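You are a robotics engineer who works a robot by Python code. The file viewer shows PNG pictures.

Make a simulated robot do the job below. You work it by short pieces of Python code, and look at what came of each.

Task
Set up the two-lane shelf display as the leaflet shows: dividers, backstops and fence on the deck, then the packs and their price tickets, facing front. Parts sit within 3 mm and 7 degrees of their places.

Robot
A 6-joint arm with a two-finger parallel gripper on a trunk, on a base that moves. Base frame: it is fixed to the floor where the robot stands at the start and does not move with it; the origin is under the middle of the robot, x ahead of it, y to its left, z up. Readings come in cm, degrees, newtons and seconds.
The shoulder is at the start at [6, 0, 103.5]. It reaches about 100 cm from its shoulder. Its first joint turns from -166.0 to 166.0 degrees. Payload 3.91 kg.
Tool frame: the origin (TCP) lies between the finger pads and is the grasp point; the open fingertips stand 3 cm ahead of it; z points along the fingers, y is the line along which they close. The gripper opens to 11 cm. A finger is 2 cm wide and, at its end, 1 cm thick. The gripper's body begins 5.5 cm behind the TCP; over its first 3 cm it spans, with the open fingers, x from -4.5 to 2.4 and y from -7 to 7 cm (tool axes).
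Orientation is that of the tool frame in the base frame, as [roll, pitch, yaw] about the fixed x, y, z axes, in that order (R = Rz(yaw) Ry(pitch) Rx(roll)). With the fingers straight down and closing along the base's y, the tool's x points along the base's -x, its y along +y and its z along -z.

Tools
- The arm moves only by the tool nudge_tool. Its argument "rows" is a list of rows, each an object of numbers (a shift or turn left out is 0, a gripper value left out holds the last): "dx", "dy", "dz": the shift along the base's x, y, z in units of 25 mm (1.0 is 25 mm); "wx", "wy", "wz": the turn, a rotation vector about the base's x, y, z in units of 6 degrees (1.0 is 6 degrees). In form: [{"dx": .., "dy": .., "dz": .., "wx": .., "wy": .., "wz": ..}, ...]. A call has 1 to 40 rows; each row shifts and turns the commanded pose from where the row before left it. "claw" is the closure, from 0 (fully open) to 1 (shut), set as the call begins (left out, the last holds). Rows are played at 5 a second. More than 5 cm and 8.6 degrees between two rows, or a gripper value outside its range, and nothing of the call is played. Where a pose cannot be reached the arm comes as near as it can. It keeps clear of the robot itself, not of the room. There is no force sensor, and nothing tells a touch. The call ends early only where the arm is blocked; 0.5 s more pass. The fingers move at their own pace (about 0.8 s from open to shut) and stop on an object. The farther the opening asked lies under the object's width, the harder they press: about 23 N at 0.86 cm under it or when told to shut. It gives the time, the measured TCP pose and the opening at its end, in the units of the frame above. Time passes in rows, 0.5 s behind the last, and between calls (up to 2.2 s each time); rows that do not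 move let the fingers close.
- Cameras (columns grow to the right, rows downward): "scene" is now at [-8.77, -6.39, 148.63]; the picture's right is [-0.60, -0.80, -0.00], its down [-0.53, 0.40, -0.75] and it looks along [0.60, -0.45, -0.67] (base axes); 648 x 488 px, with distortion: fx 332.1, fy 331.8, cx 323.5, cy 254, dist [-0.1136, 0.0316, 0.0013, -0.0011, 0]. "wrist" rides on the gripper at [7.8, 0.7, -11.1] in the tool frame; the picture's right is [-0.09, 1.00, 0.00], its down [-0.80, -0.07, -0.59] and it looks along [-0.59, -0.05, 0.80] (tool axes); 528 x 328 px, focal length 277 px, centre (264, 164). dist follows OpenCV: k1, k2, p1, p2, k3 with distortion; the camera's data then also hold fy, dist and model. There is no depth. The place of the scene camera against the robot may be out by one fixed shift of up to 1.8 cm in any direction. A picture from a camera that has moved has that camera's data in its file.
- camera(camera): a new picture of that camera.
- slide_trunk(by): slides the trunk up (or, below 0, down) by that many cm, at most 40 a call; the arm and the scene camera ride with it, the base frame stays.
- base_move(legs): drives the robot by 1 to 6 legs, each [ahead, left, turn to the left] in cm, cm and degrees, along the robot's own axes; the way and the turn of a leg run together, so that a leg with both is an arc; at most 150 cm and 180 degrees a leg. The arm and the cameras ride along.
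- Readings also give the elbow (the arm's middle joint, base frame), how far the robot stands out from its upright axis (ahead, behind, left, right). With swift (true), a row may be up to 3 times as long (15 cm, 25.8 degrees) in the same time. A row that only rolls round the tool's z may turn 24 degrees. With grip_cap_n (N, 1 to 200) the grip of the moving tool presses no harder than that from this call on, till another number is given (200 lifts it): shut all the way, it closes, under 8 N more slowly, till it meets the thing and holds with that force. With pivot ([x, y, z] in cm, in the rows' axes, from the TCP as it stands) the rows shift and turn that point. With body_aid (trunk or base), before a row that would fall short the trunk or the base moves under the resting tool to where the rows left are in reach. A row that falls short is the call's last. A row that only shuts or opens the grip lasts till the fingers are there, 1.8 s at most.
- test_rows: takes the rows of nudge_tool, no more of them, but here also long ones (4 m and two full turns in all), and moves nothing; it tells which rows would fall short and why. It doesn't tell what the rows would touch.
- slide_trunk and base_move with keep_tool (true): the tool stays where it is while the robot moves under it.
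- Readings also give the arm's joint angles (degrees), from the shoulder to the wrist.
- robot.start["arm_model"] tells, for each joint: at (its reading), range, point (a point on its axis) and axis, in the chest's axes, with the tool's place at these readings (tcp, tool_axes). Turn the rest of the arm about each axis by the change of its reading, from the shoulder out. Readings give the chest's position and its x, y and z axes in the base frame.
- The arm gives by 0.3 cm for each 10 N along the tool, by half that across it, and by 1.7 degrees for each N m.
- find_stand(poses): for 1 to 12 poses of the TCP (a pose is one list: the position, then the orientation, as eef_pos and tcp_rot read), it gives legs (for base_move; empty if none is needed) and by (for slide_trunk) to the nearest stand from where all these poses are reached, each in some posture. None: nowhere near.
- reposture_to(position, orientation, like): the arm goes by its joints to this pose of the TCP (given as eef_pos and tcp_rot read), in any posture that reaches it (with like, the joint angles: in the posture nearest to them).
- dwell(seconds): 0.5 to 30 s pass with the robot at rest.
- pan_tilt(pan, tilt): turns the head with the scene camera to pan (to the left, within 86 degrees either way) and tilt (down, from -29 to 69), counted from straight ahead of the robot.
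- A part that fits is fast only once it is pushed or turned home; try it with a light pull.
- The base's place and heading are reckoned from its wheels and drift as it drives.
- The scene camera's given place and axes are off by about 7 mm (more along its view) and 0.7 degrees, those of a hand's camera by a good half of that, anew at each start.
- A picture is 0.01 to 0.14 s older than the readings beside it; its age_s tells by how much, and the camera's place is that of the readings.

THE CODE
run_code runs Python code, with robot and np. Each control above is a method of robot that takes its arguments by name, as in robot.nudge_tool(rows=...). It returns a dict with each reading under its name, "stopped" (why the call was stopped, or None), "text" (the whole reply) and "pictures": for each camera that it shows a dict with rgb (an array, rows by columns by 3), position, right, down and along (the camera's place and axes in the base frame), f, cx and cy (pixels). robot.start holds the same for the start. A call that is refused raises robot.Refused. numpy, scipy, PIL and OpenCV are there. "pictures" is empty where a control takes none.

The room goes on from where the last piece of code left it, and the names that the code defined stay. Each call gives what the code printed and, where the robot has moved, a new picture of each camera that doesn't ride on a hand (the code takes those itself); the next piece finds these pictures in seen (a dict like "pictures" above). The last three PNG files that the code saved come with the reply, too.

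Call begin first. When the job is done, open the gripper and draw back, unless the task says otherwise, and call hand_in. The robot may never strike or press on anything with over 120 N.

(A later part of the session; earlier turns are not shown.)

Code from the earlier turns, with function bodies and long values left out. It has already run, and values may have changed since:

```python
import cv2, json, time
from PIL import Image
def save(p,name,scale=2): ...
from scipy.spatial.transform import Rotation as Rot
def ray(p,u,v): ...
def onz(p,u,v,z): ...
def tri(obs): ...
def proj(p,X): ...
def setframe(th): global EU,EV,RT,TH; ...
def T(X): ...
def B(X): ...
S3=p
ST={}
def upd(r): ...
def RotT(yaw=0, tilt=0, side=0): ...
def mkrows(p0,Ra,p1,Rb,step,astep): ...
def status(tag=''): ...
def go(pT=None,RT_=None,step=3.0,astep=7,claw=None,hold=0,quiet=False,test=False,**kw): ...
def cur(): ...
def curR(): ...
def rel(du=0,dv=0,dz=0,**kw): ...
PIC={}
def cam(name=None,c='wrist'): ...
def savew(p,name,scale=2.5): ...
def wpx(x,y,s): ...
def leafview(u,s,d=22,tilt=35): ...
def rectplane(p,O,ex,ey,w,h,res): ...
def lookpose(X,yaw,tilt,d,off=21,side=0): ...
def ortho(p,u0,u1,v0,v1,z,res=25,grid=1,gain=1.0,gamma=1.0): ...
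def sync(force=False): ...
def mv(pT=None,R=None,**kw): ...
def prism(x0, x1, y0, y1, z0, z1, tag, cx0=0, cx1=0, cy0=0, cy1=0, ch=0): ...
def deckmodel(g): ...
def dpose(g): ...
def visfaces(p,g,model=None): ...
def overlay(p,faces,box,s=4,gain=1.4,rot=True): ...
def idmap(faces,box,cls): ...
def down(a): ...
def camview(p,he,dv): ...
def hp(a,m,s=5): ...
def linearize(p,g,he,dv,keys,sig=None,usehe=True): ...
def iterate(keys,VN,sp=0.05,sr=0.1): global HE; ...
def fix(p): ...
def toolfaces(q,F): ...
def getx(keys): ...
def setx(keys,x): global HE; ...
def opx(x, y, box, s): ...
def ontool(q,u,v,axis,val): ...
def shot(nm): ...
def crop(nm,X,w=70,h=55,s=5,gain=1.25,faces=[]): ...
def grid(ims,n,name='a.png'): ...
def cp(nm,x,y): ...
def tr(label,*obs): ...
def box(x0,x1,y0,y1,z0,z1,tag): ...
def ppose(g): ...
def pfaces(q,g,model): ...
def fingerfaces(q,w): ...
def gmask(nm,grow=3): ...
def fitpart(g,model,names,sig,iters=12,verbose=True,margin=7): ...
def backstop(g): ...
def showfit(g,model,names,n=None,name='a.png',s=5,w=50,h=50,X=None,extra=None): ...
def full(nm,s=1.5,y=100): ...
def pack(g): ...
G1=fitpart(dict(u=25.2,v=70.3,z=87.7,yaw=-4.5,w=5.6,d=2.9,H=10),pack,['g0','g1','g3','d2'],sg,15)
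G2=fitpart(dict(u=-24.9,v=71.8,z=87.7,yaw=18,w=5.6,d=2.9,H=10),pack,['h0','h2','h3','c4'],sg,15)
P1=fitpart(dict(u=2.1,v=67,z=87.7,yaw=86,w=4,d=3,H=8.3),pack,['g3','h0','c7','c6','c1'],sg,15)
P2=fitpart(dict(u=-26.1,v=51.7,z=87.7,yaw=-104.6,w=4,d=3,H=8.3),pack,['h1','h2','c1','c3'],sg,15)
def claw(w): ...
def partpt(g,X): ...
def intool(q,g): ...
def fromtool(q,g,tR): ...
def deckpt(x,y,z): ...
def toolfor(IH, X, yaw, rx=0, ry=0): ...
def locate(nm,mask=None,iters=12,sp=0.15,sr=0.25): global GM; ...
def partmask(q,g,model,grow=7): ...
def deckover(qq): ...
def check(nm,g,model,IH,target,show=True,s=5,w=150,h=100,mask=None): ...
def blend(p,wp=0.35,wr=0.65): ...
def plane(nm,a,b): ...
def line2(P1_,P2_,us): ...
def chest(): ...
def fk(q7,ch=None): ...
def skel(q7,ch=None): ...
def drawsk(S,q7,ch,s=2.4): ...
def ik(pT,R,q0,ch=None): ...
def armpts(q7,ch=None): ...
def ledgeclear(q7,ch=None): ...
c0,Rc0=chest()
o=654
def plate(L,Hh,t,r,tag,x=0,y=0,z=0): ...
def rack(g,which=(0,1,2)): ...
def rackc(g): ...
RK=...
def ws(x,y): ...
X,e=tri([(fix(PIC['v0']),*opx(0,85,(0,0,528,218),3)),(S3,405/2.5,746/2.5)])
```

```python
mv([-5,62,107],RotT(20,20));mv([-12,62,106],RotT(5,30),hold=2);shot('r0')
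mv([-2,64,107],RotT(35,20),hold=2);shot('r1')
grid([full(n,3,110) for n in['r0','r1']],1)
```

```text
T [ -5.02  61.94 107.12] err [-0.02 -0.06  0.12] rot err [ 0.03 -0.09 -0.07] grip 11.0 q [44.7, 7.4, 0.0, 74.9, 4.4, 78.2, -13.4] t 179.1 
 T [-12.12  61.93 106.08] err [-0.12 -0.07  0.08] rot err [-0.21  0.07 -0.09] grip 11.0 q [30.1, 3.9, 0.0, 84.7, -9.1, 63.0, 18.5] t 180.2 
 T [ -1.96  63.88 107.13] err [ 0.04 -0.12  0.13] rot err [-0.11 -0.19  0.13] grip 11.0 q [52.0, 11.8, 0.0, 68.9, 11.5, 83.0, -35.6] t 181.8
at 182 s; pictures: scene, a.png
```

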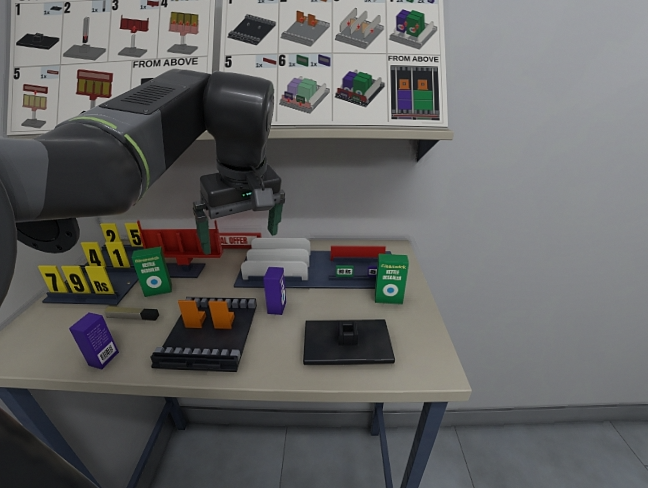

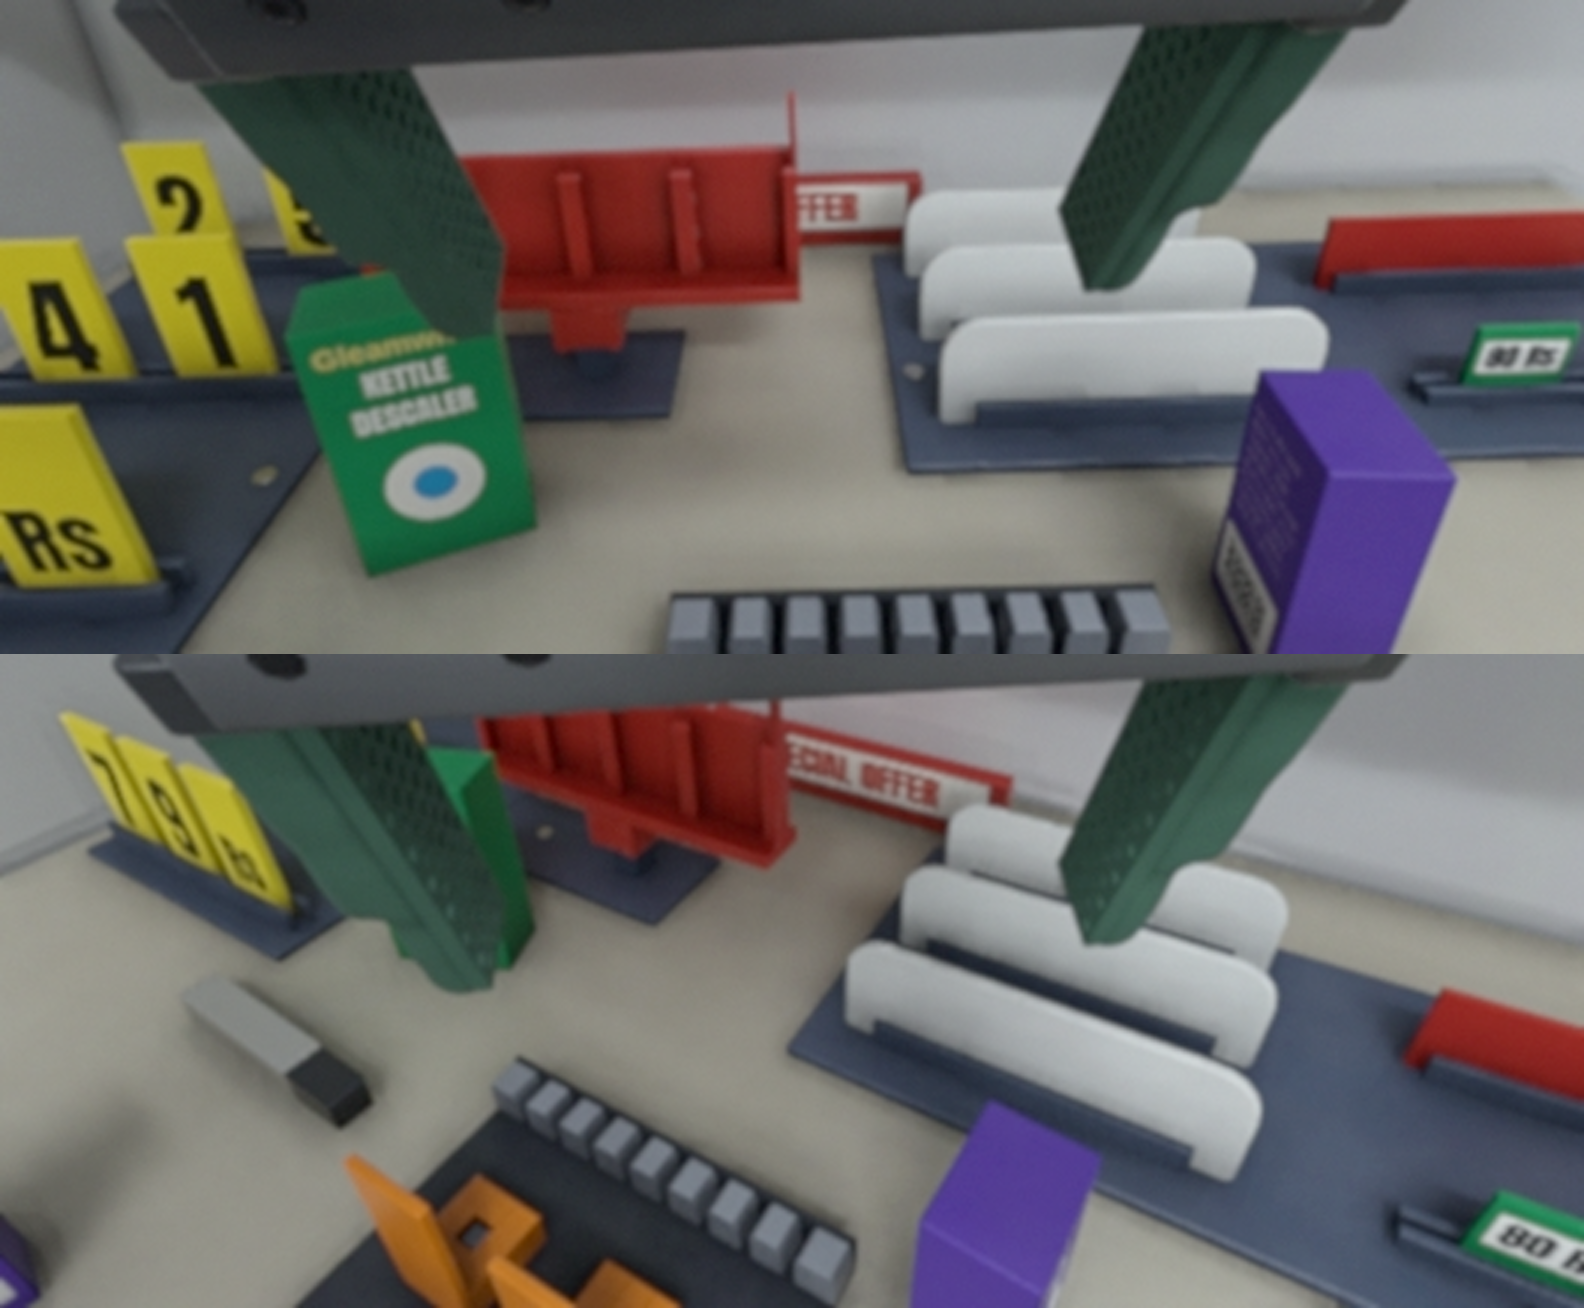

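```python
tr('holder BR front',('r0',799,299),('r1',770,866-o))
tr('rib R top',('r0',788,170),('r1',769,746-o))
tr('rib 3 top',('r0',682,173),('r1',681,724-o))
SC=seen['scene']
X,e=tri([(fix(PIC['r0']),*opx(792,94,(0,0,528,218),3)),(SC,217,221.5)]);print('prong',T(X),e)
q=fix(PIC['r0'])
for (x,y) in[(792,94),(788,147)]:
    oo,d=ray(q,*opx(x,y,(0,0,528,218),3));oo=T(oo);d=T(d);print([oo+d*(v-oo[1])/d[1] for v in(80.5,81.5,82.5)])
```

```text
holder BR front [-12.4   79.21  92.3 ] [0.02 0.02]
rib R top [-12.66  79.93  97.97] [0. 0.]
rib 3 top [-16.85  79.48  98.18] [0. 0.]
prong [-12.43  81.21 100.8 ] [0.06 0.06]
[array([-12.4 ,  80.5 , 100.98]), array([-12.42,  81.5 , 100.63]), array([-12.44,  82.5 , 100.28])]
[array([-12.64,  80.5 ,  98.73]), array([-12.67,  81.5 ,  98.31]), array([-12.69,  82.5 ,  97.89])]
at 182 s; pictures: none, as the robot has not moved
```

```python
mv([4,58,108],RotT(60,0),claw=claw(2.4));mv([4.3,60,104],RotT(90,-30),hold=2)
SA=robot.camera(camera='scene')['pictures']['scene'];qa=ST['r']['joint angles']
def drawarm(S,q7,ch,s=4,bx=(100,60,480,300),a=2.5,b=3.5):
    k=skel(q7,ch);im=cv2.resize((255*(S['rgb'][bx[1]:bx[3],bx[0]:bx[2]]/255)**0.7).astype(np.uint8),None,fx=s,fy=s,interpolation=cv2.INTER_CUBIC)
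    f5=k['wr']+6.5*k['a5'];ax=(f5-k['f0']);ax/=np.linalg.norm(ax);n=np.cross(ax,k['a5'])
    def pl(P,c):
        uv=(proj(S,np.array(P))-bx[:2]+.5)*s-.5;cv2.polylines(im,[np.round(uv*16).astype(np.int32)],True,c,1,cv2.LINE_AA,4)
    for d in(-12,-6,0):pl([f5+ax*d+x*k['a5']+y*n for x,y in[(-a,-b),(a,-b),(a,b),(-a,b)]],(255,0,0))
    for d in(-4,3.5):pl([k['wr']+d*k['a5']+4*(np.cos(t)*ax+np.sin(t)*n) for t in np.linspace(0,6.28,30)],(0,255,0))
    w=ST['r']['grip_width']
    for t,P in box(-1,1,-w/2-1,-w/2,0,3,'f')[1]+box(-4.5,2.4,-7,7,-8.5,-5.5,'f')[1]:pl(P@k['R'].T+k['tcp'],(255,255,0))
    return im
Image.fromarray(drawarm(SA,qa,chest())).save('a.png')
Image.fromarray(drawarm(S3,[59.7,13.6,0,80.5,0,86,-59.7],(c0,Rc0),bx=(20,110,400,350))).save('b.png')
```

```text
T [  3.96  57.98 107.95] err [-0.04 -0.02 -0.05] rot err [-0.14 -0.04  0.06] grip 2.35 q [54.6, 12.3, 0.0, 67.1, 0.0, 100.8, -63.3] t 183.7 
 T [  4.26  60.15 104.02] err [-0.04  0.15  0.02] rot err [-0.17 -0.1   0.16] grip 2.35 q [42.0, 14.8, 0.0, 79.9, -29.5, 90.7, -79.7] t 185.6
at 186 s; pictures: scene, a.png, b.png
```

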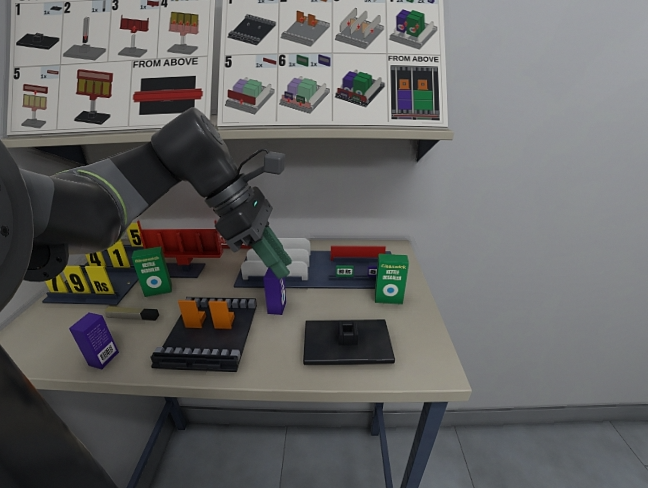

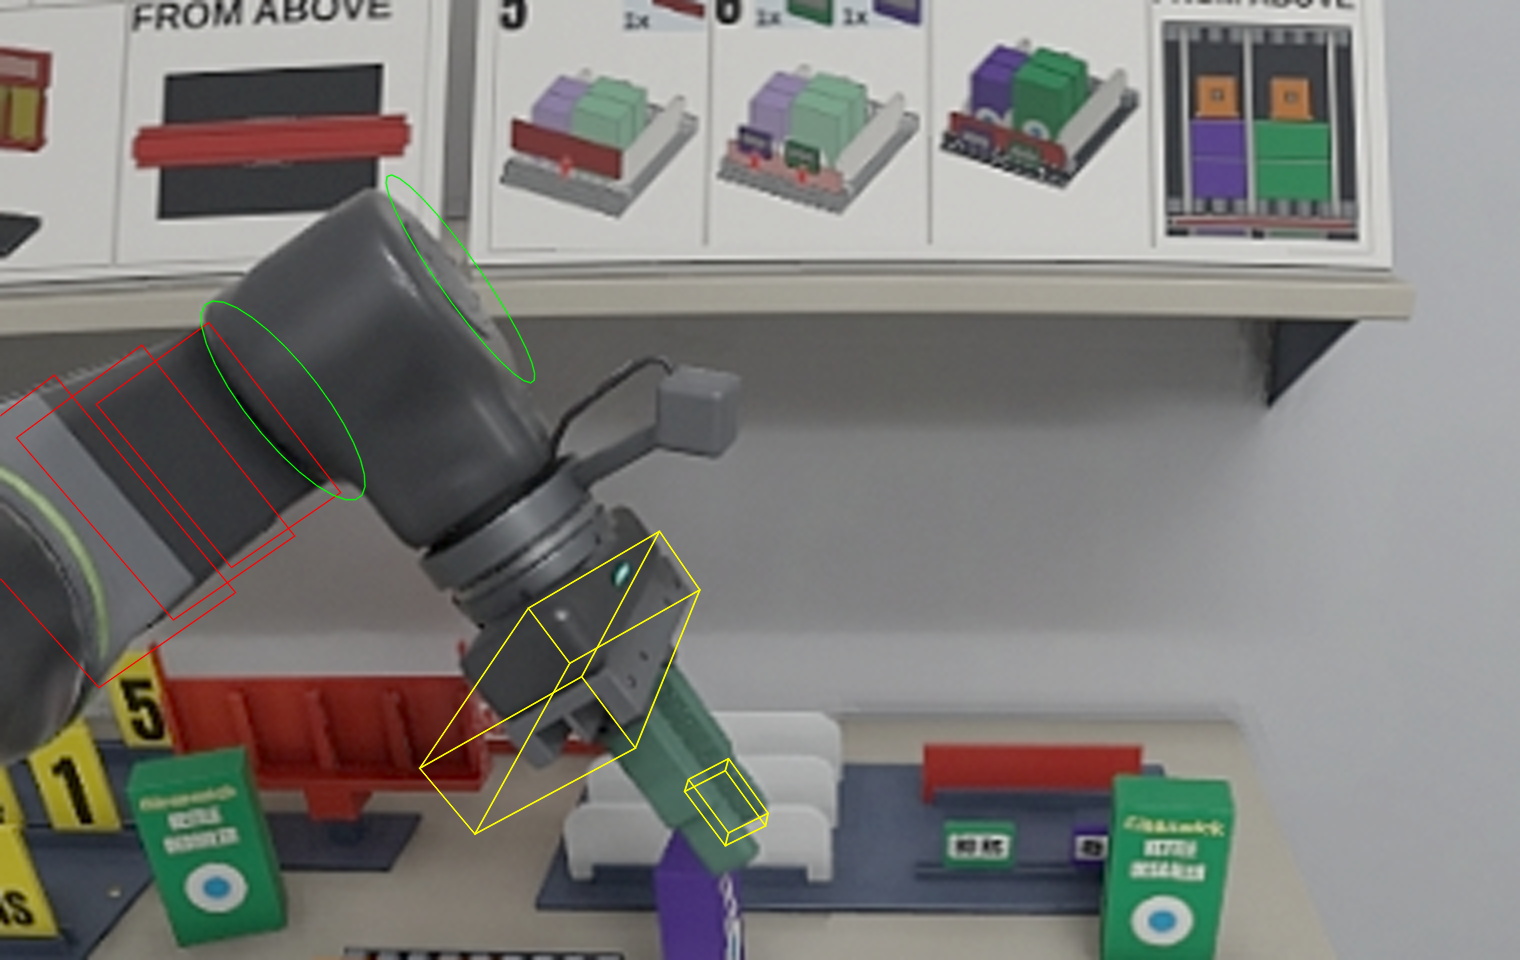

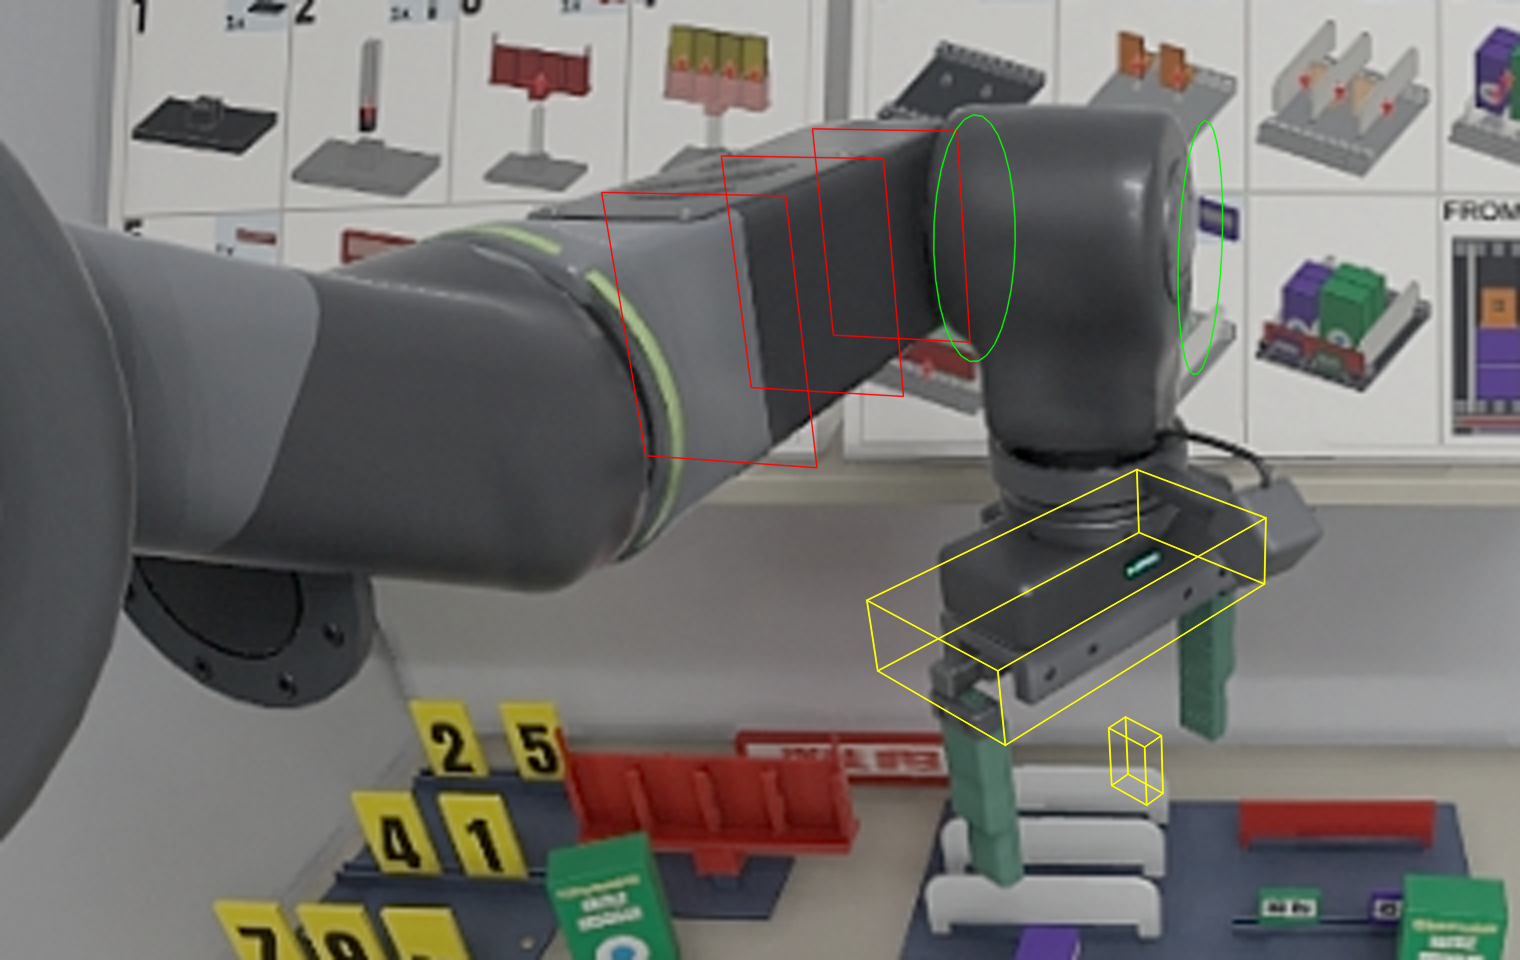

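```python
def boxpts(lo,hi,step=0.7):
    ax=[np.linspace(a,b,max(2,int(np.ceil((b-a)/step))+1)) for a,b in zip(lo,hi)];P=np.stack(np.meshgrid(*ax,indexing='ij'),-1).reshape(-1,3)
    return P[((P==lo)|(P==hi)).any(1)]
HAND=np.vstack([boxpts([-4.5,-7,-8.5],[2.4,7,-5.5],1),boxpts([-4.5,-6,-12],[3.5,6,-8.5],1.2),boxpts([-3.5,-3.5,-17],[3.5,3.5,-12],1.2),boxpts([7,-1.2,-14.5],[11,2.6,-10.3],1.2)])
def fingpts(w): return np.vstack([boxpts([-1,a,z0],[1,b,z1],.5) for s in(-1,1) for (t,z0,z1) in[(1.0,0.3,3),(1.5,-5.5,0.3)] for a,b in[sorted([s*w/2,s*(w/2+t)])]])
FA=boxpts([-22,-2.7,-3.6],[3.8,2.7,3.6],1.0)
def armpts(q7,ch=None):
    k=skel(q7,ch);f5=k['wr']+6.5*k['a5'];ax=(f5-k['f0']);ax/=np.linalg.norm(ax);n=np.cross(ax,k['a5']);M=np.c_[ax,k['a5'],n]
    th=np.linspace(0,6.28,25);cyl=lambda a,r:np.c_[r*np.cos(th),a+0*th,r*np.sin(th)]
    P=[f5+FA@M.T]+[k['wr']+cyl(a,r)@M.T for a,r in[(-3.7,3.6),(-3.1,4.1),(0,4.1),(3.5,4.1)]]
    P+=[f5+np.c_[d+0*th,5*np.cos(th),5*np.sin(th)]@M.T for d in np.arange(-36,-14,2.)]+[k['el']+7.5*np.vstack([np.eye(3),-np.eye(3)]),k['tcp']+HAND@k['R'].T]
    return T(np.vstack(P)),k
def obox(g,lo,hi): return (np.array([g['u'],g['v'],0]),Rot.from_euler('z',g['yaw'],degrees=True).as_matrix(),np.array(lo,float),np.array(hi,float))
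Z0=dict(u=0,v=0,yaw=0)
def packobs(g,green): w,h=(2.87,10.1) if green else (2.07,8.6);z=g.get('zb',87.7);return obox(g,[-w,-1.52,80],[w,1.52,z+h])
OBS=dict(ledge=obox(Z0,[-60,75.5,119.3],[37,101,123]),leaf=obox(Z0,[-60,78,123],[37,101,160]),bracket=obox(Z0,[34,82,109],[35.5,101,120]),holder=obox(Z0,[-32.5,79,80],[-12.3,82,98.4]),prong=obox(Z0,[-12.8,80,80],[-12.2,81.8,100.9]),prong2=obox(Z0,[-32.5,80,80],[-31,82,101]),
  header=obox(Z0,[-26,91.5,80],[-5.2,93,92]),cards=obox(Z0,[-52,65,80],[-31,95,96.5]),sign=obox(Z0,[13,55,80],[19,61,92.5]),wall=obox(Z0,[-70,-50,0],[-52,120,200]),table=obox(Z0,[-52,47,80],[36,100,88.3]),
  G1=packobs(G1,1),G2=packobs(G2,1),P1=packobs(P1,0),P2=packobs(P2,0),fence=obox(Z0,[13,84.6,80],[26.4,85.2,92.5]),tickG=obox(Z0,[14.1,76.7,80],[18.2,77.2,91.9]),tickP=obox(Z0,[21.2,76.7,80],[25.4,77.2,91.9]),
  BL=obox(Z0,[-13.85,59.4,80],[-10.6,59.9,95]),BR=obox(Z0,[-8.25,59.4,80],[-5,59.9,95]),blocks=obox(Z0,[-13.7,59.9,80],[-5.15,62.7,90]),combF=obox(Z0,[-16.3,50.8,80],[-1.8,53.2,90]),combB=obox(Z0,[-16.3,65.5,80],[-1.8,67,90]))
for i in range(3):OBS['D%d'%i]=obox(Z0,[-6.85,RK['y%d'%i]-.2,80],[8,RK['y%d'%i]+.2,93.45])
def bdist(P,o):
    Q=(P-o[0])@o[1];d=np.maximum(o[2]-Q,Q-o[3]);return (np.linalg.norm(np.maximum(d,0),axis=1)+np.minimum(d.max(1),0)).min()
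def checkpath(way,w,held=None,skip=(),lim=2.5,start=None):
    p0,Ra=start or (cur(),curR());q=ST['r']['joint angles'];FP=fingpts(w)
    for p1,Rb in way:
        p1=np.array(p1,float);wv=Rot.from_matrix(Rb@Ra.T).as_rotvec();n=int(max(1,np.linalg.norm(p1-p0)/1.2,np.degrees(np.linalg.norm(wv))/5));best={};q5=999;qr=[]
        for s in np.linspace(0,1,n+1)[1:]:
            p=p0+s*(p1-p0);R=Rot.from_rotvec(s*wv).as_matrix()@Ra;q,e=ik(p,R,q);A,k=armpts(q);qr.append(q)
            if e>0.05:best['IK']=-e
            sets={'arm':A,'fing':p+FP@R.T}
            if held is not None:sets['part']=p+held@R.T
            for on,o_ in OBS.items():
                if on in skip:continue
                for sn,P in sets.items():
                    d=bdist(P,o_)
                    if d<lim:best[sn+'-'+on]=min(best.get(sn+'-'+on,99),round(float(d),1))
        qr=np.array(qr);print(p1,'q',q.round(0),'min|q5| %.0f max|q6| %.0f'%(np.abs(qr[:,5]).min(),np.abs(qr[:,6]).max()),best);p0,Ra=p1,Rb
def lean(th,fw=0): return Rot.from_euler('x',fw,degrees=True).as_matrix()@RotT(90,-th)
y=RK['y0']
way=[([8,68,101],lean(41)),([8,72,97.6],lean(41)),([5,y,97.1],lean(41)),([4.3,y,93.3],lean(32))]
checkpath(way,2.4)
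```

```text
[  8.  68. 101.] q [ 45.  27.   0.  75. -41.  85. -78.] min|q5| 85 max|q6| 80 {}
[ 8.  72.  97.6] q [ 46.  33.   0.  71. -41.  83. -76.] min|q5| 83 max|q6| 77 {'arm-ledge': 1.9, 'arm-P1': 2.5, 'fing-D0': 2.5}
[ 5.   76.15 97.1 ] q [ 43.  39.   0.  62. -41.  87. -76.] min|q5| 84 max|q6| 76 {'arm-ledge': 1.5, 'arm-P1': 2.4, 'fing-D0': 0.9}
[ 4.3  76.15 93.3 ] q [ 44.  39.   0.  63. -32.  83. -77.] min|q5| 83 max|q6| 77 {'arm-ledge': 2.2, 'fing-D0': 1.0, 'arm-P1': 1.2, 'fing-table': 1.9, 'arm-D0': 2.1, 'arm-D1': 2.1}
at 186 s; pictures: none, as the robot has not moved
```

```python
mv(*way[0],step=2,astep=5);mv(*way[1],step=1,hold=2);shot('a0')
mv(*way[2],step=0.8,hold=2);shot('a1')
showfit(RK,rackc,['a0','a1'],n=1,s=4,w=180,h=95,X=[6,y+2,91])
```

```text
T [  7.99  68.12 101.11] err [-0.01  0.12  0.11] rot err [-0.23 -0.2   0.17] grip 2.35 q [44.9, 26.7, 0.0, 74.8, -41.1, 85.6, -77.8] t 187.6 
 T [ 7.92 71.98 97.65] err [-0.08 -0.02  0.05] rot err [-0.3 -0.2 -0. ] grip 2.35 q [45.4, 32.8, 0.0, 71.3, -41.3, 83.3, -76.4] t 189.9 
 T [ 5.04 76.1  97.23] err [ 0.04 -0.06  0.13] rot err [-0.23 -0.2   0.17] grip 2.35 q [42.9, 38.6, 0.0, 62.7, -40.8, 87.0, -76.4] t 191.8
at 192 s; pictures: scene, a.png
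```

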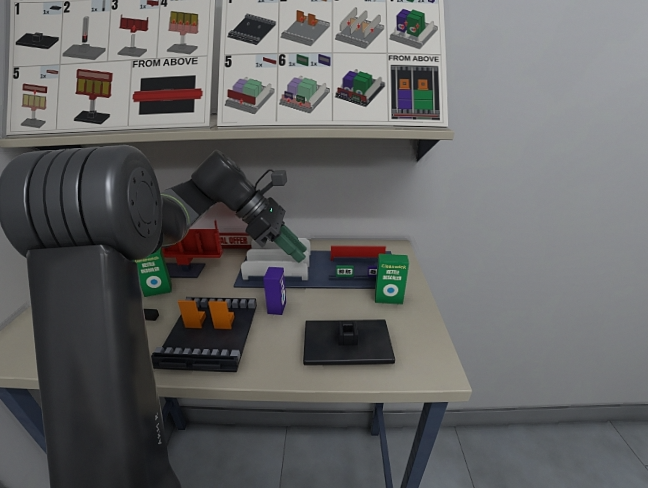

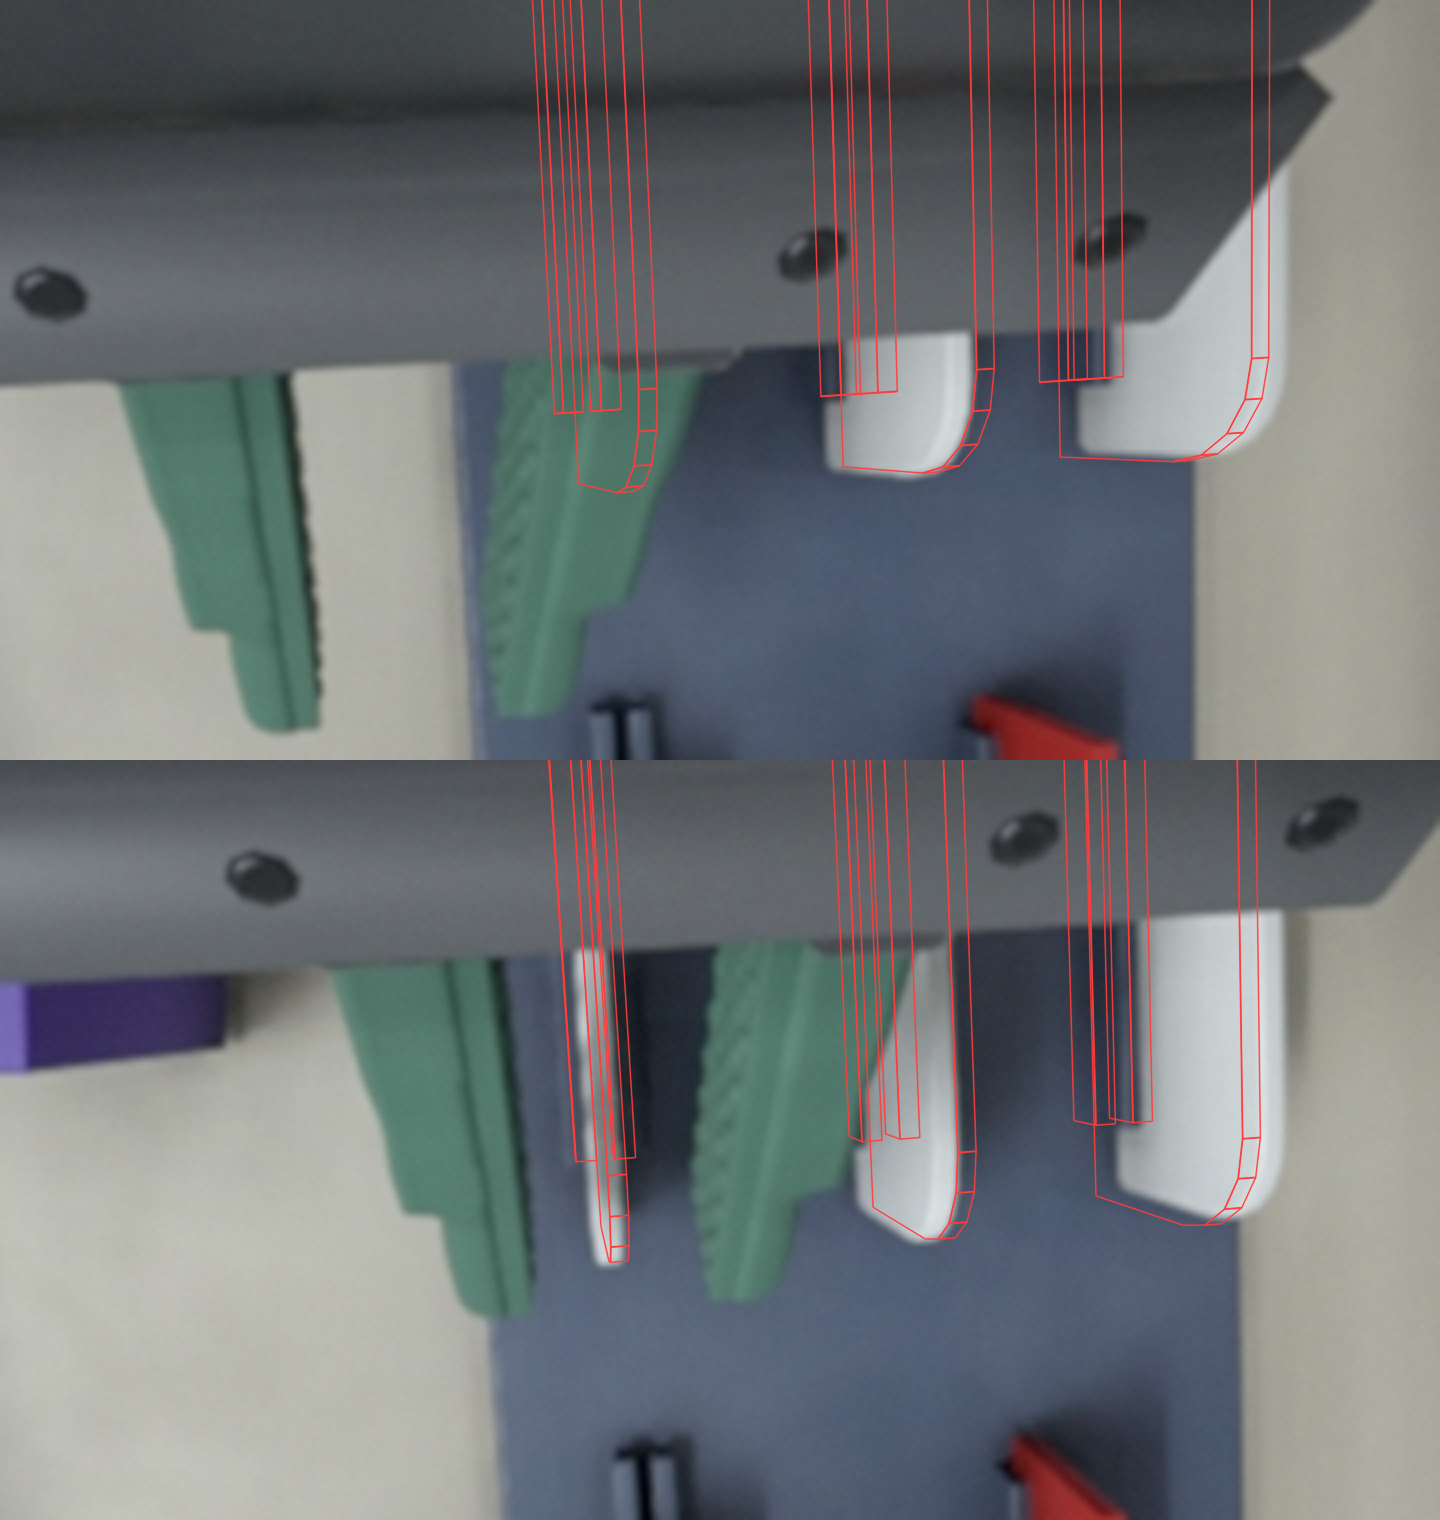

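```python
RK.update(y0=76.1,y1=81.5,y2=86.9,x2=0.57,x1=0.57,z=88.25,H=5.15,rh=1.25)
RK=fitpart(RK,rackc,['v0','v1','v2','r0','r1','a0','a1'],dict(z=.3,yaw=2,L=.3,H=.5,r=.3,t=.1,x0=.5,x1=.5,x2=.5,y0=.5,y1=.5,y2=.5,xr=.3,rl=.3,rh=.3),12)
for i in range(3):OBS['D%d'%i]=obox(Z0,[-6.85,RK['y%d'%i]-.2,80],[8,RK['y%d'%i]+.2,93.45])
y=RK['y0']+np.radians(RK['yaw'])*5
mv([4.3,y-0.02,93.3],Rot.from_euler('z',RK['yaw'],degrees=True).as_matrix()@lean(32),step=0.8,astep=2.5,hold=2);shot('a2')
showfit(RK,rackc,['a2'],n=1,s=5,w=150,h=90,X=[8,y+2,91])
```

```text
res [ 9.   8.3  7.2 11.2  7.8  9.9 11.7] z=88.38(0.01) yaw=0.10(0.04) L=14.82(0.01) H=5.09(0.01) r=1.87(0.01) t=0.00(0.00) x0=0.54(0.01) x1=0.59(0.01) x2=0.56(0.01) y0=75.98(0.01) y1=81.62(0.01) y2=86.97(0.01) xr=0.49(0.01) rl=6.01(0.01) rh=1.02(0.01) last 4.9
 T [ 4.42 75.92 93.33] err [ 0.12 -0.05  0.03] rot err [-0.34 -0.2  -0.05] grip 2.35 q [44.2, 38.9, 0.0, 64.1, -32.2, 83.0, -77.3] t 193.3
at 193 s; pictures: scene, a.png
```

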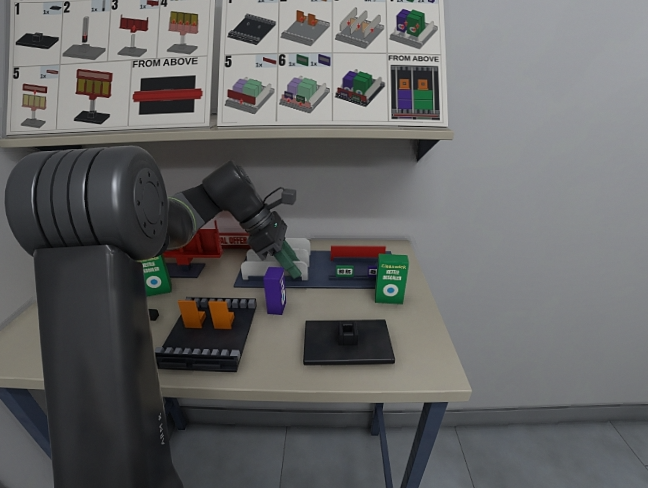

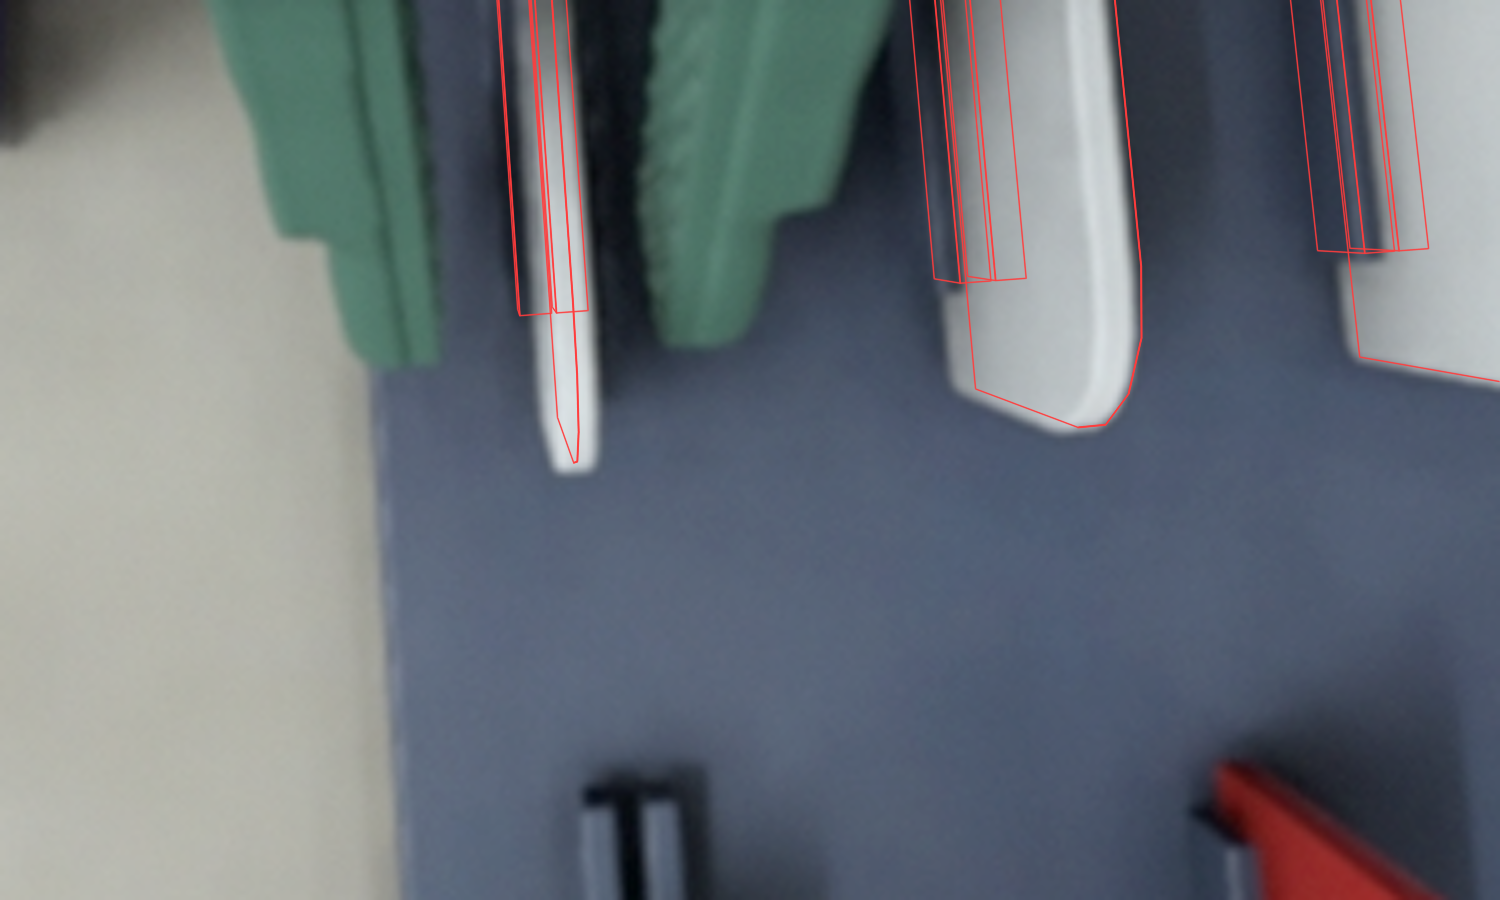

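```python
def divider(g): return [plate(g['L'],g['H'],g['t'],g['r'],'D')]
DV0=dict(u=0.55,v=76.1,z=88.25,yaw=0.1,L=14.85,H=5.25,t=0.4,r=1.87)
q=fix(PIC['a2'])
g=fitpart(DV0,divider,['a2'],dict(u=.3,v=.3,yaw=.3),10)
def rpt(q,g,X): 
    t,R=intool(q,g);return t+R@np.array(X,float)
yc=rpt(q,g,[5,0,4])[1];print('y in tool',yc)
rel(0,-(yc-0.06),0,hold=1)
go(claw=1,hold=5);q=shot('a3')
g=fitpart(g,divider,['a3'],dict(u=.3,v=.3,yaw=.3),10);IH=intool(q,g);print(IH[0],rpt(q,g,[5,0,4]))
rel(0,0,0.9,step=0.3);rel(0.3,0,0.95,step=0.3,hold=1);q=shot('a4')
g=fitpart(fromtool(q,g,IH),divider,['a4'],dict(u=.3,v=.3,yaw=.3),10);print(intool(q,g)[0])
showfit(g,divider,['a4'],n=1,s=5,w=150,h=90,X=[8,y+2,91])
```

```text
res [19.4] u=0.60(0.03) v=75.97(0.01) yaw=0.34(0.17) last 1.2
y in tool -0.05106215516461964
 T [ 4.32 76.05 93.45] err [ 0.01 -0.03  0.15] rot err [-0.31 -0.18 -0.05] grip 2.35 q [44.2, 39.0, 0.0, 63.8, -32.1, 83.1, -77.3] t 193.8 
 T [ 4.27 75.99 93.55] err [-0.04 -0.09  0.25] rot err [-0.31 -0.18  0.15] grip 0.3 q [44.1, 39.1, 0.0, 63.6, -32.1, 83.2, -77.4] t 195.6 
res [4.7] u=0.66(0.01) v=75.92(0.01) yaw=0.32(0.15) last 0.1
[-5.85  0.09  2.47] [0.52 0.09 1.74]
 T [ 4.24 76.26 94.26] err [-0.08  0.18  0.06] rot err [-0.48 -0.09  0.04] grip 0.3 q [44.2, 38.8, 0.0, 62.7, -32.1, 84.2, -78.1] t 196.7 
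 T [ 4.43 76.08 95.24] err [-0.18  0.01  0.09] rot err [-0.31 -0.18 -0.05] grip 0.3 q [44.4, 38.5, 0.0, 61.6, -32.0, 85.3, -79.0] t 197.8 
res [4.9] u=0.91(0.01) v=75.96(0.01) yaw=0.19(0.16) last 0.0
[-5.84  0.1   2.47]
at 198 s; pictures: scene, a.png
```

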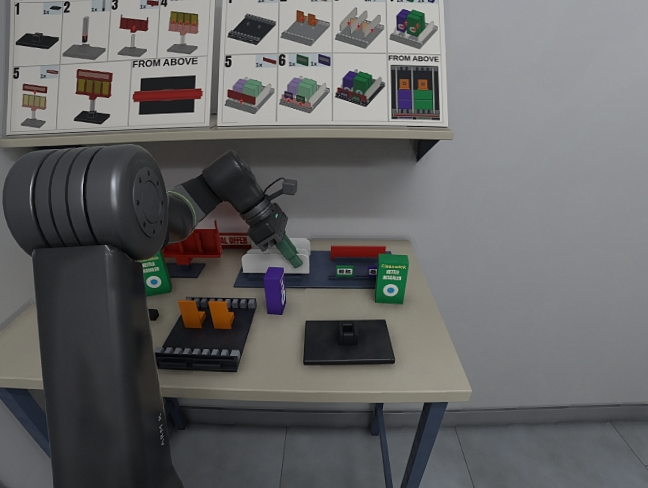

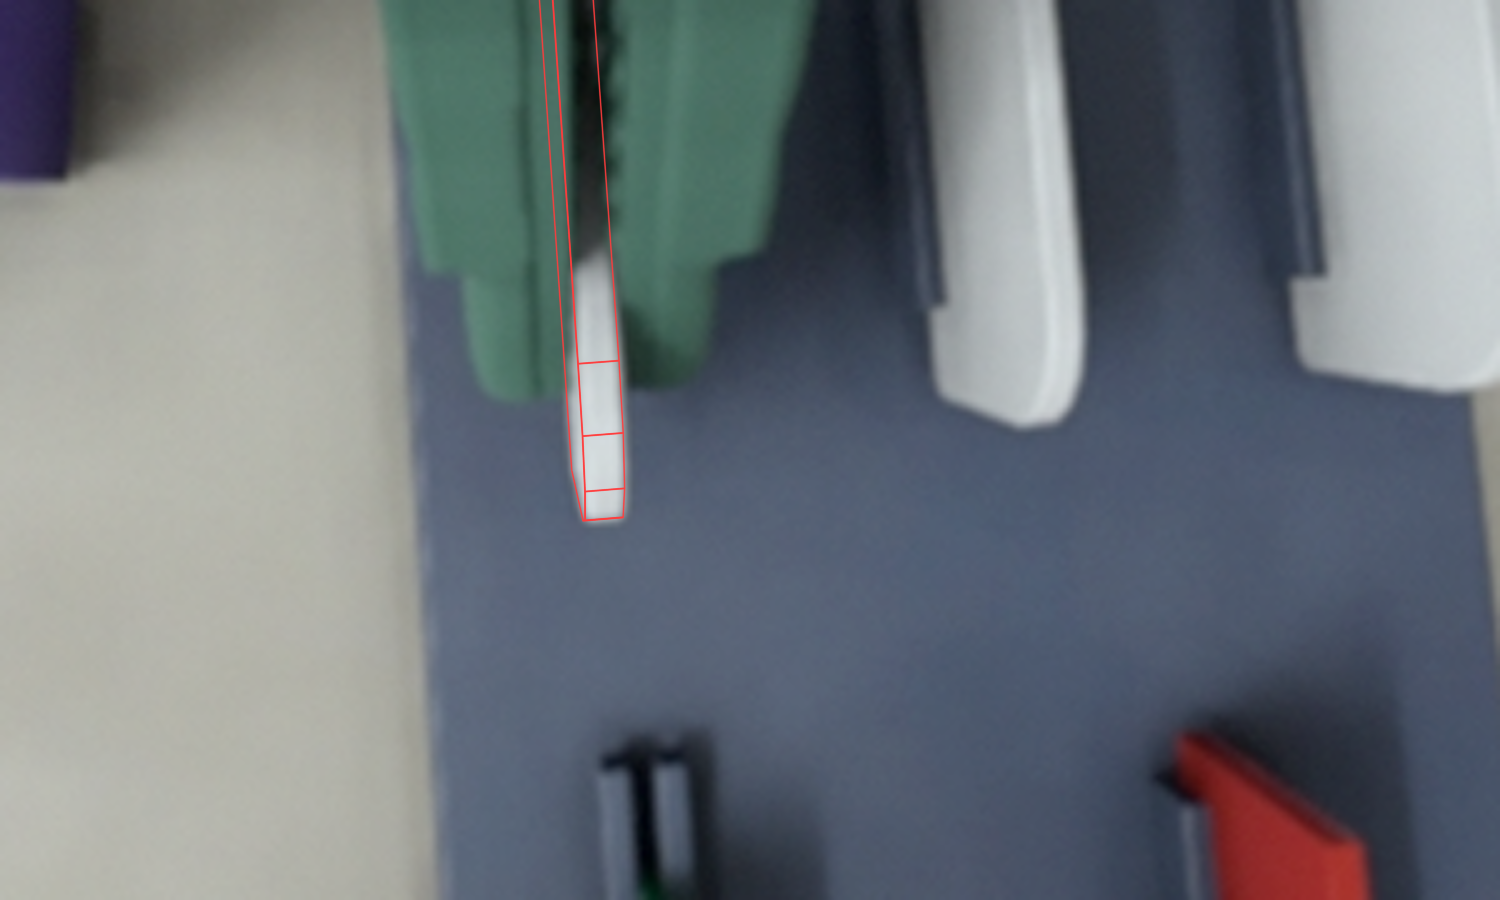

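```python
IH=intool(q,g)
# the pads make the plate square to the closing axis
def square(IH,axis=1,yc=None,at=(0,0,0)):
    t,R=IH;n=R[:,axis];tgt=np.array([0,np.sign(n[1]),0.]);w=np.cross(n,tgt);R2=Rot.from_rotvec(w).as_matrix()@R;pt=t+R@np.array(at,float)
    print(' squared by',np.degrees(w))
    if yc is not None:pt[1]=yc
    return pt-R2@np.array(at,float),R2
IH=square(IH,1,0.08,(6,0,4))
def heldpts(IH,lo,hi): return IH[0]+boxpts(lo,hi,0.5)@IH[1].T
HP=heldpts(IH,[-7.42,-.2,0],[7.42,.2,5.2])
OBS.pop('D0',None)
for i in range(3):OBS['rail%d'%i]=obox(Z0,[-5.5,76.05+5.45*i-.65,80],[6.5,76.05+5.45*i+.65,89.6])
slot=lambda k:deckpt((k-4.5)*1.6,0,0)
tg=slot(1);print(tg)
pos,R=toolfor(IH,[tg[0],tg[1],96.5],90);print(pos,Rot.from_matrix(R@RotT(180,-32).T).as_rotvec(degrees=True))
way=[([6.5,73,95.3],lean(32)),([7,72,96],lean(32,14)),([7,71.5,103.5],lean(32,16)),([3,62,105],RotT(110,-32)),(pos+[0,0,3],R),(pos,R)]
checkpath(way,0.35,HP)
def sc(bx,s=5,name='s.png',S=None,g=0.8):
    S=S or robot.camera(camera='scene')['pictures']['scene'];im=cv2.resize((255*(S['rgb'][bx[1]:bx[3],bx[0]:bx[2]]/255)**g).astype(np.uint8),None,fx=s,fy=s,interpolation=cv2.INTER_CUBIC);Image.fromarray(im).save(name);return S
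sc((170,130,370,310),6);
```

```text
squared by [-0.26 -0.   -0.02]
[-14.64  59.34   0.  ]
[-14.72  62.97 101.7 ] [ 0.14 -0.   -0.  ]
[ 6.5 73.  95.3] q [ 46.  34.   0.  68. -32.  82. -79.] min|q5| 82 max|q6| 79 {'arm-ledge': 1.7, 'part-table': 1.7, 'arm-P1': 1.6, 'part-rail0': 0.5}
[ 7. 72. 96.] q [ 47.  28.   0.  79. -36.  67. -69.] min|q5| 67 max|q6| 74 {'part-table': 2.1, 'arm-P1': 0.4, 'fing-P1': 1.8, 'part-rail0': 2.3}
[  7.   71.5 103.5] q [ 46.  24.   0.  72. -35.  75. -74.] min|q5| 68 max|q6| 74 {'arm-P1': 1.5, 'fing-P1': 2.4}
[  3.  62. 105.] q [ 40.  12.   0.  82. -32.  81. -95.] min|q5| 75 max|q6| 95 {'part-P1': 2.5}
[-14.72  62.97 104.7 ] q [  25.    6.    0.   87.  -16.   59. -149.] min|q5| 59 max|q6| 149 {}
[-14.72  62.97 101.7 ] q [  25.    6.    0.   91.  -17.   54. -148.] min|q5| 54 max|q6| 148 {'part-BL': 1.6}
at 198 s; pictures: s.png
```

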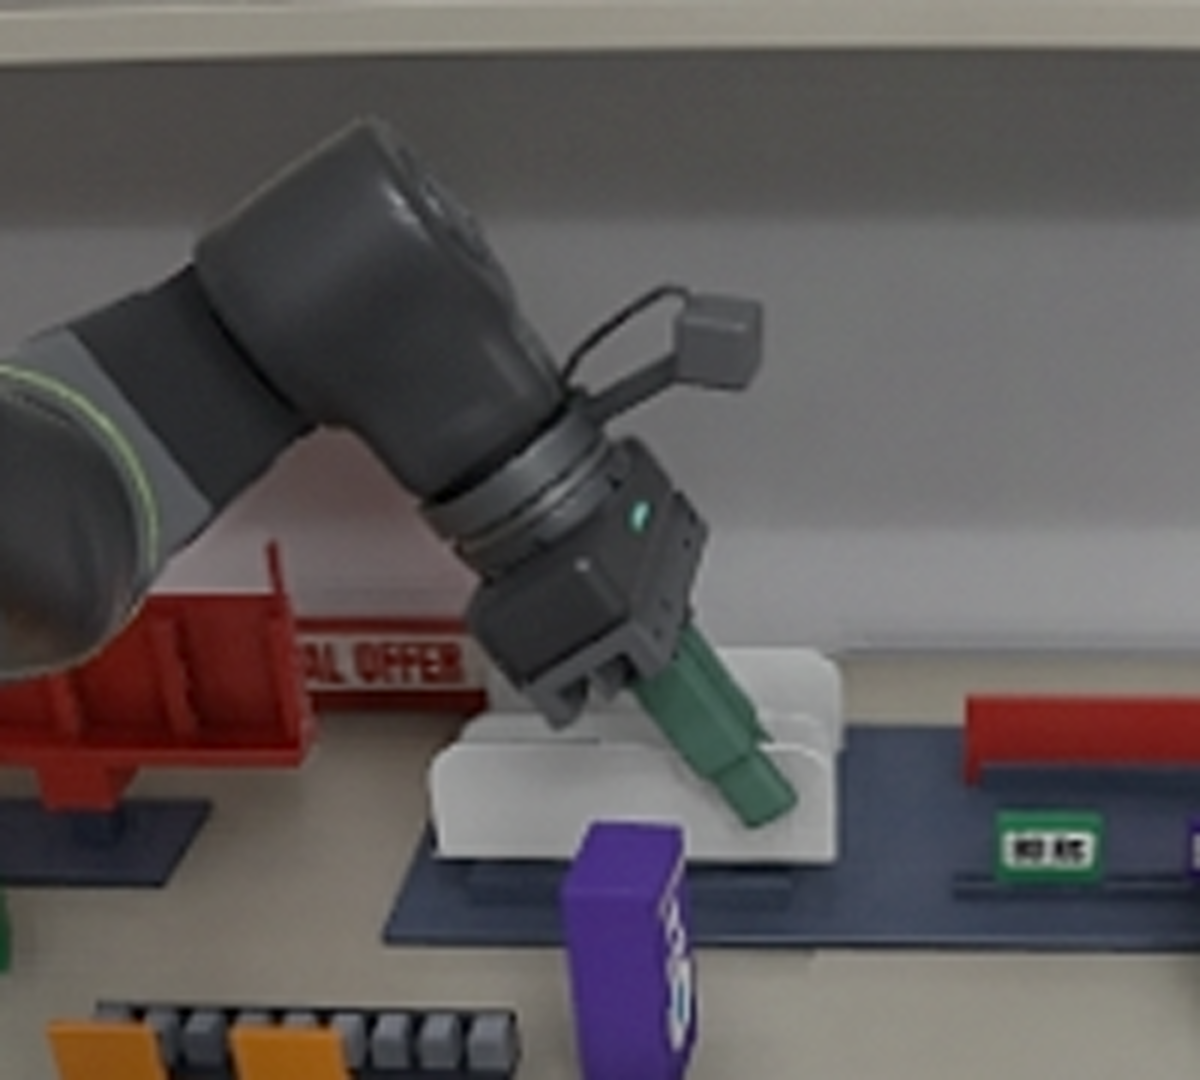

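```python
OUT=[([6.5,73,95.4],lean(32)),([7,72,96.9],lean(32,6)),([7,71.5,99.5],lean(32,14)),([7,71,103.5],lean(32,16)),([3,62,105],RotT(110,-32))]
way=OUT+[(pos+[0,0,3],R),(pos,R)]
checkpath(way[:4],0.35,HP)
```

```text
[ 6.5 73.  95.4] q [ 46.  34.   0.  68. -32.  82. -79.] min|q5| 82 max|q6| 79 {'arm-ledge': 1.6, 'part-table': 1.7, 'arm-P1': 1.7, 'part-rail0': 0.5}
[ 7.  72.  96.9] q [ 47.  30.   0.  72. -33.  77. -76.] min|q5| 77 max|q6| 76 {'arm-ledge': 2.3, 'arm-P1': 2.2, 'fing-P1': 2.4}
[ 7.  71.5 99.5] q [ 47.  26.   0.  76. -35.  71. -72.] min|q5| 71 max|q6| 74 {}
[  7.   71.  103.5] q [ 46.  23.   0.  73. -35.  74. -74.] min|q5| 72 max|q6| 74 {}
at 198 s; pictures: none, as the robot has not moved
```

```python
def run(way,step=1.5,astep=5):
    for p_,R_ in way:mv(p_,R_,step=step,astep=astep,quiet=True)
    status()
run(way[:4],1,4);run(way[4:],2.5,7)
pos,R=toolfor(IH,[tg[0],tg[1],91.0],90);mv(pos,R,step=1,hold=2)
e,gd=check('a5',DV0,divider,IH,tg)
sc((120,230,320,400),6);
```

```text
T [  6.91  71.03 103.62] err [-0.08  0.03  0.11] rot err [-0.28  0.16  0.04] grip 0.3 q [46.2, 23.3, 0.0, 72.3, -34.5, 74.7, -73.9] t 202.2 
 T [-14.75  62.95 101.77] err [-0.03 -0.01  0.06] rot err [ 0.15 -0.08  0.1 ] grip 0.3 q [25.1, 6.4, 0.0, 91.4, -17.0, 53.8, -147.3] t 207.4 
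 T [-14.69  62.97  96.14] err [ 0.03 -0.   -0.06] rot err [ 0.16 -0.08  0.11] grip 0.3 q [25.4, 8.7, 0.0, 98.7, -19.4, 44.7, -143.7] t 209.1 
 locate a5 res 0.52 [-0.07 -0.05  0.1 ] [ 0.04 -0.14  0.09] sd [0.02 0.02 0.03 0.15 0.14 0.05]
 part-target [-0.03 -0.03] z 91.06 rx,ry,yaw [-0.19 -0.15 90.16]
at 209 s; pictures: scene, a.png, s.png
```

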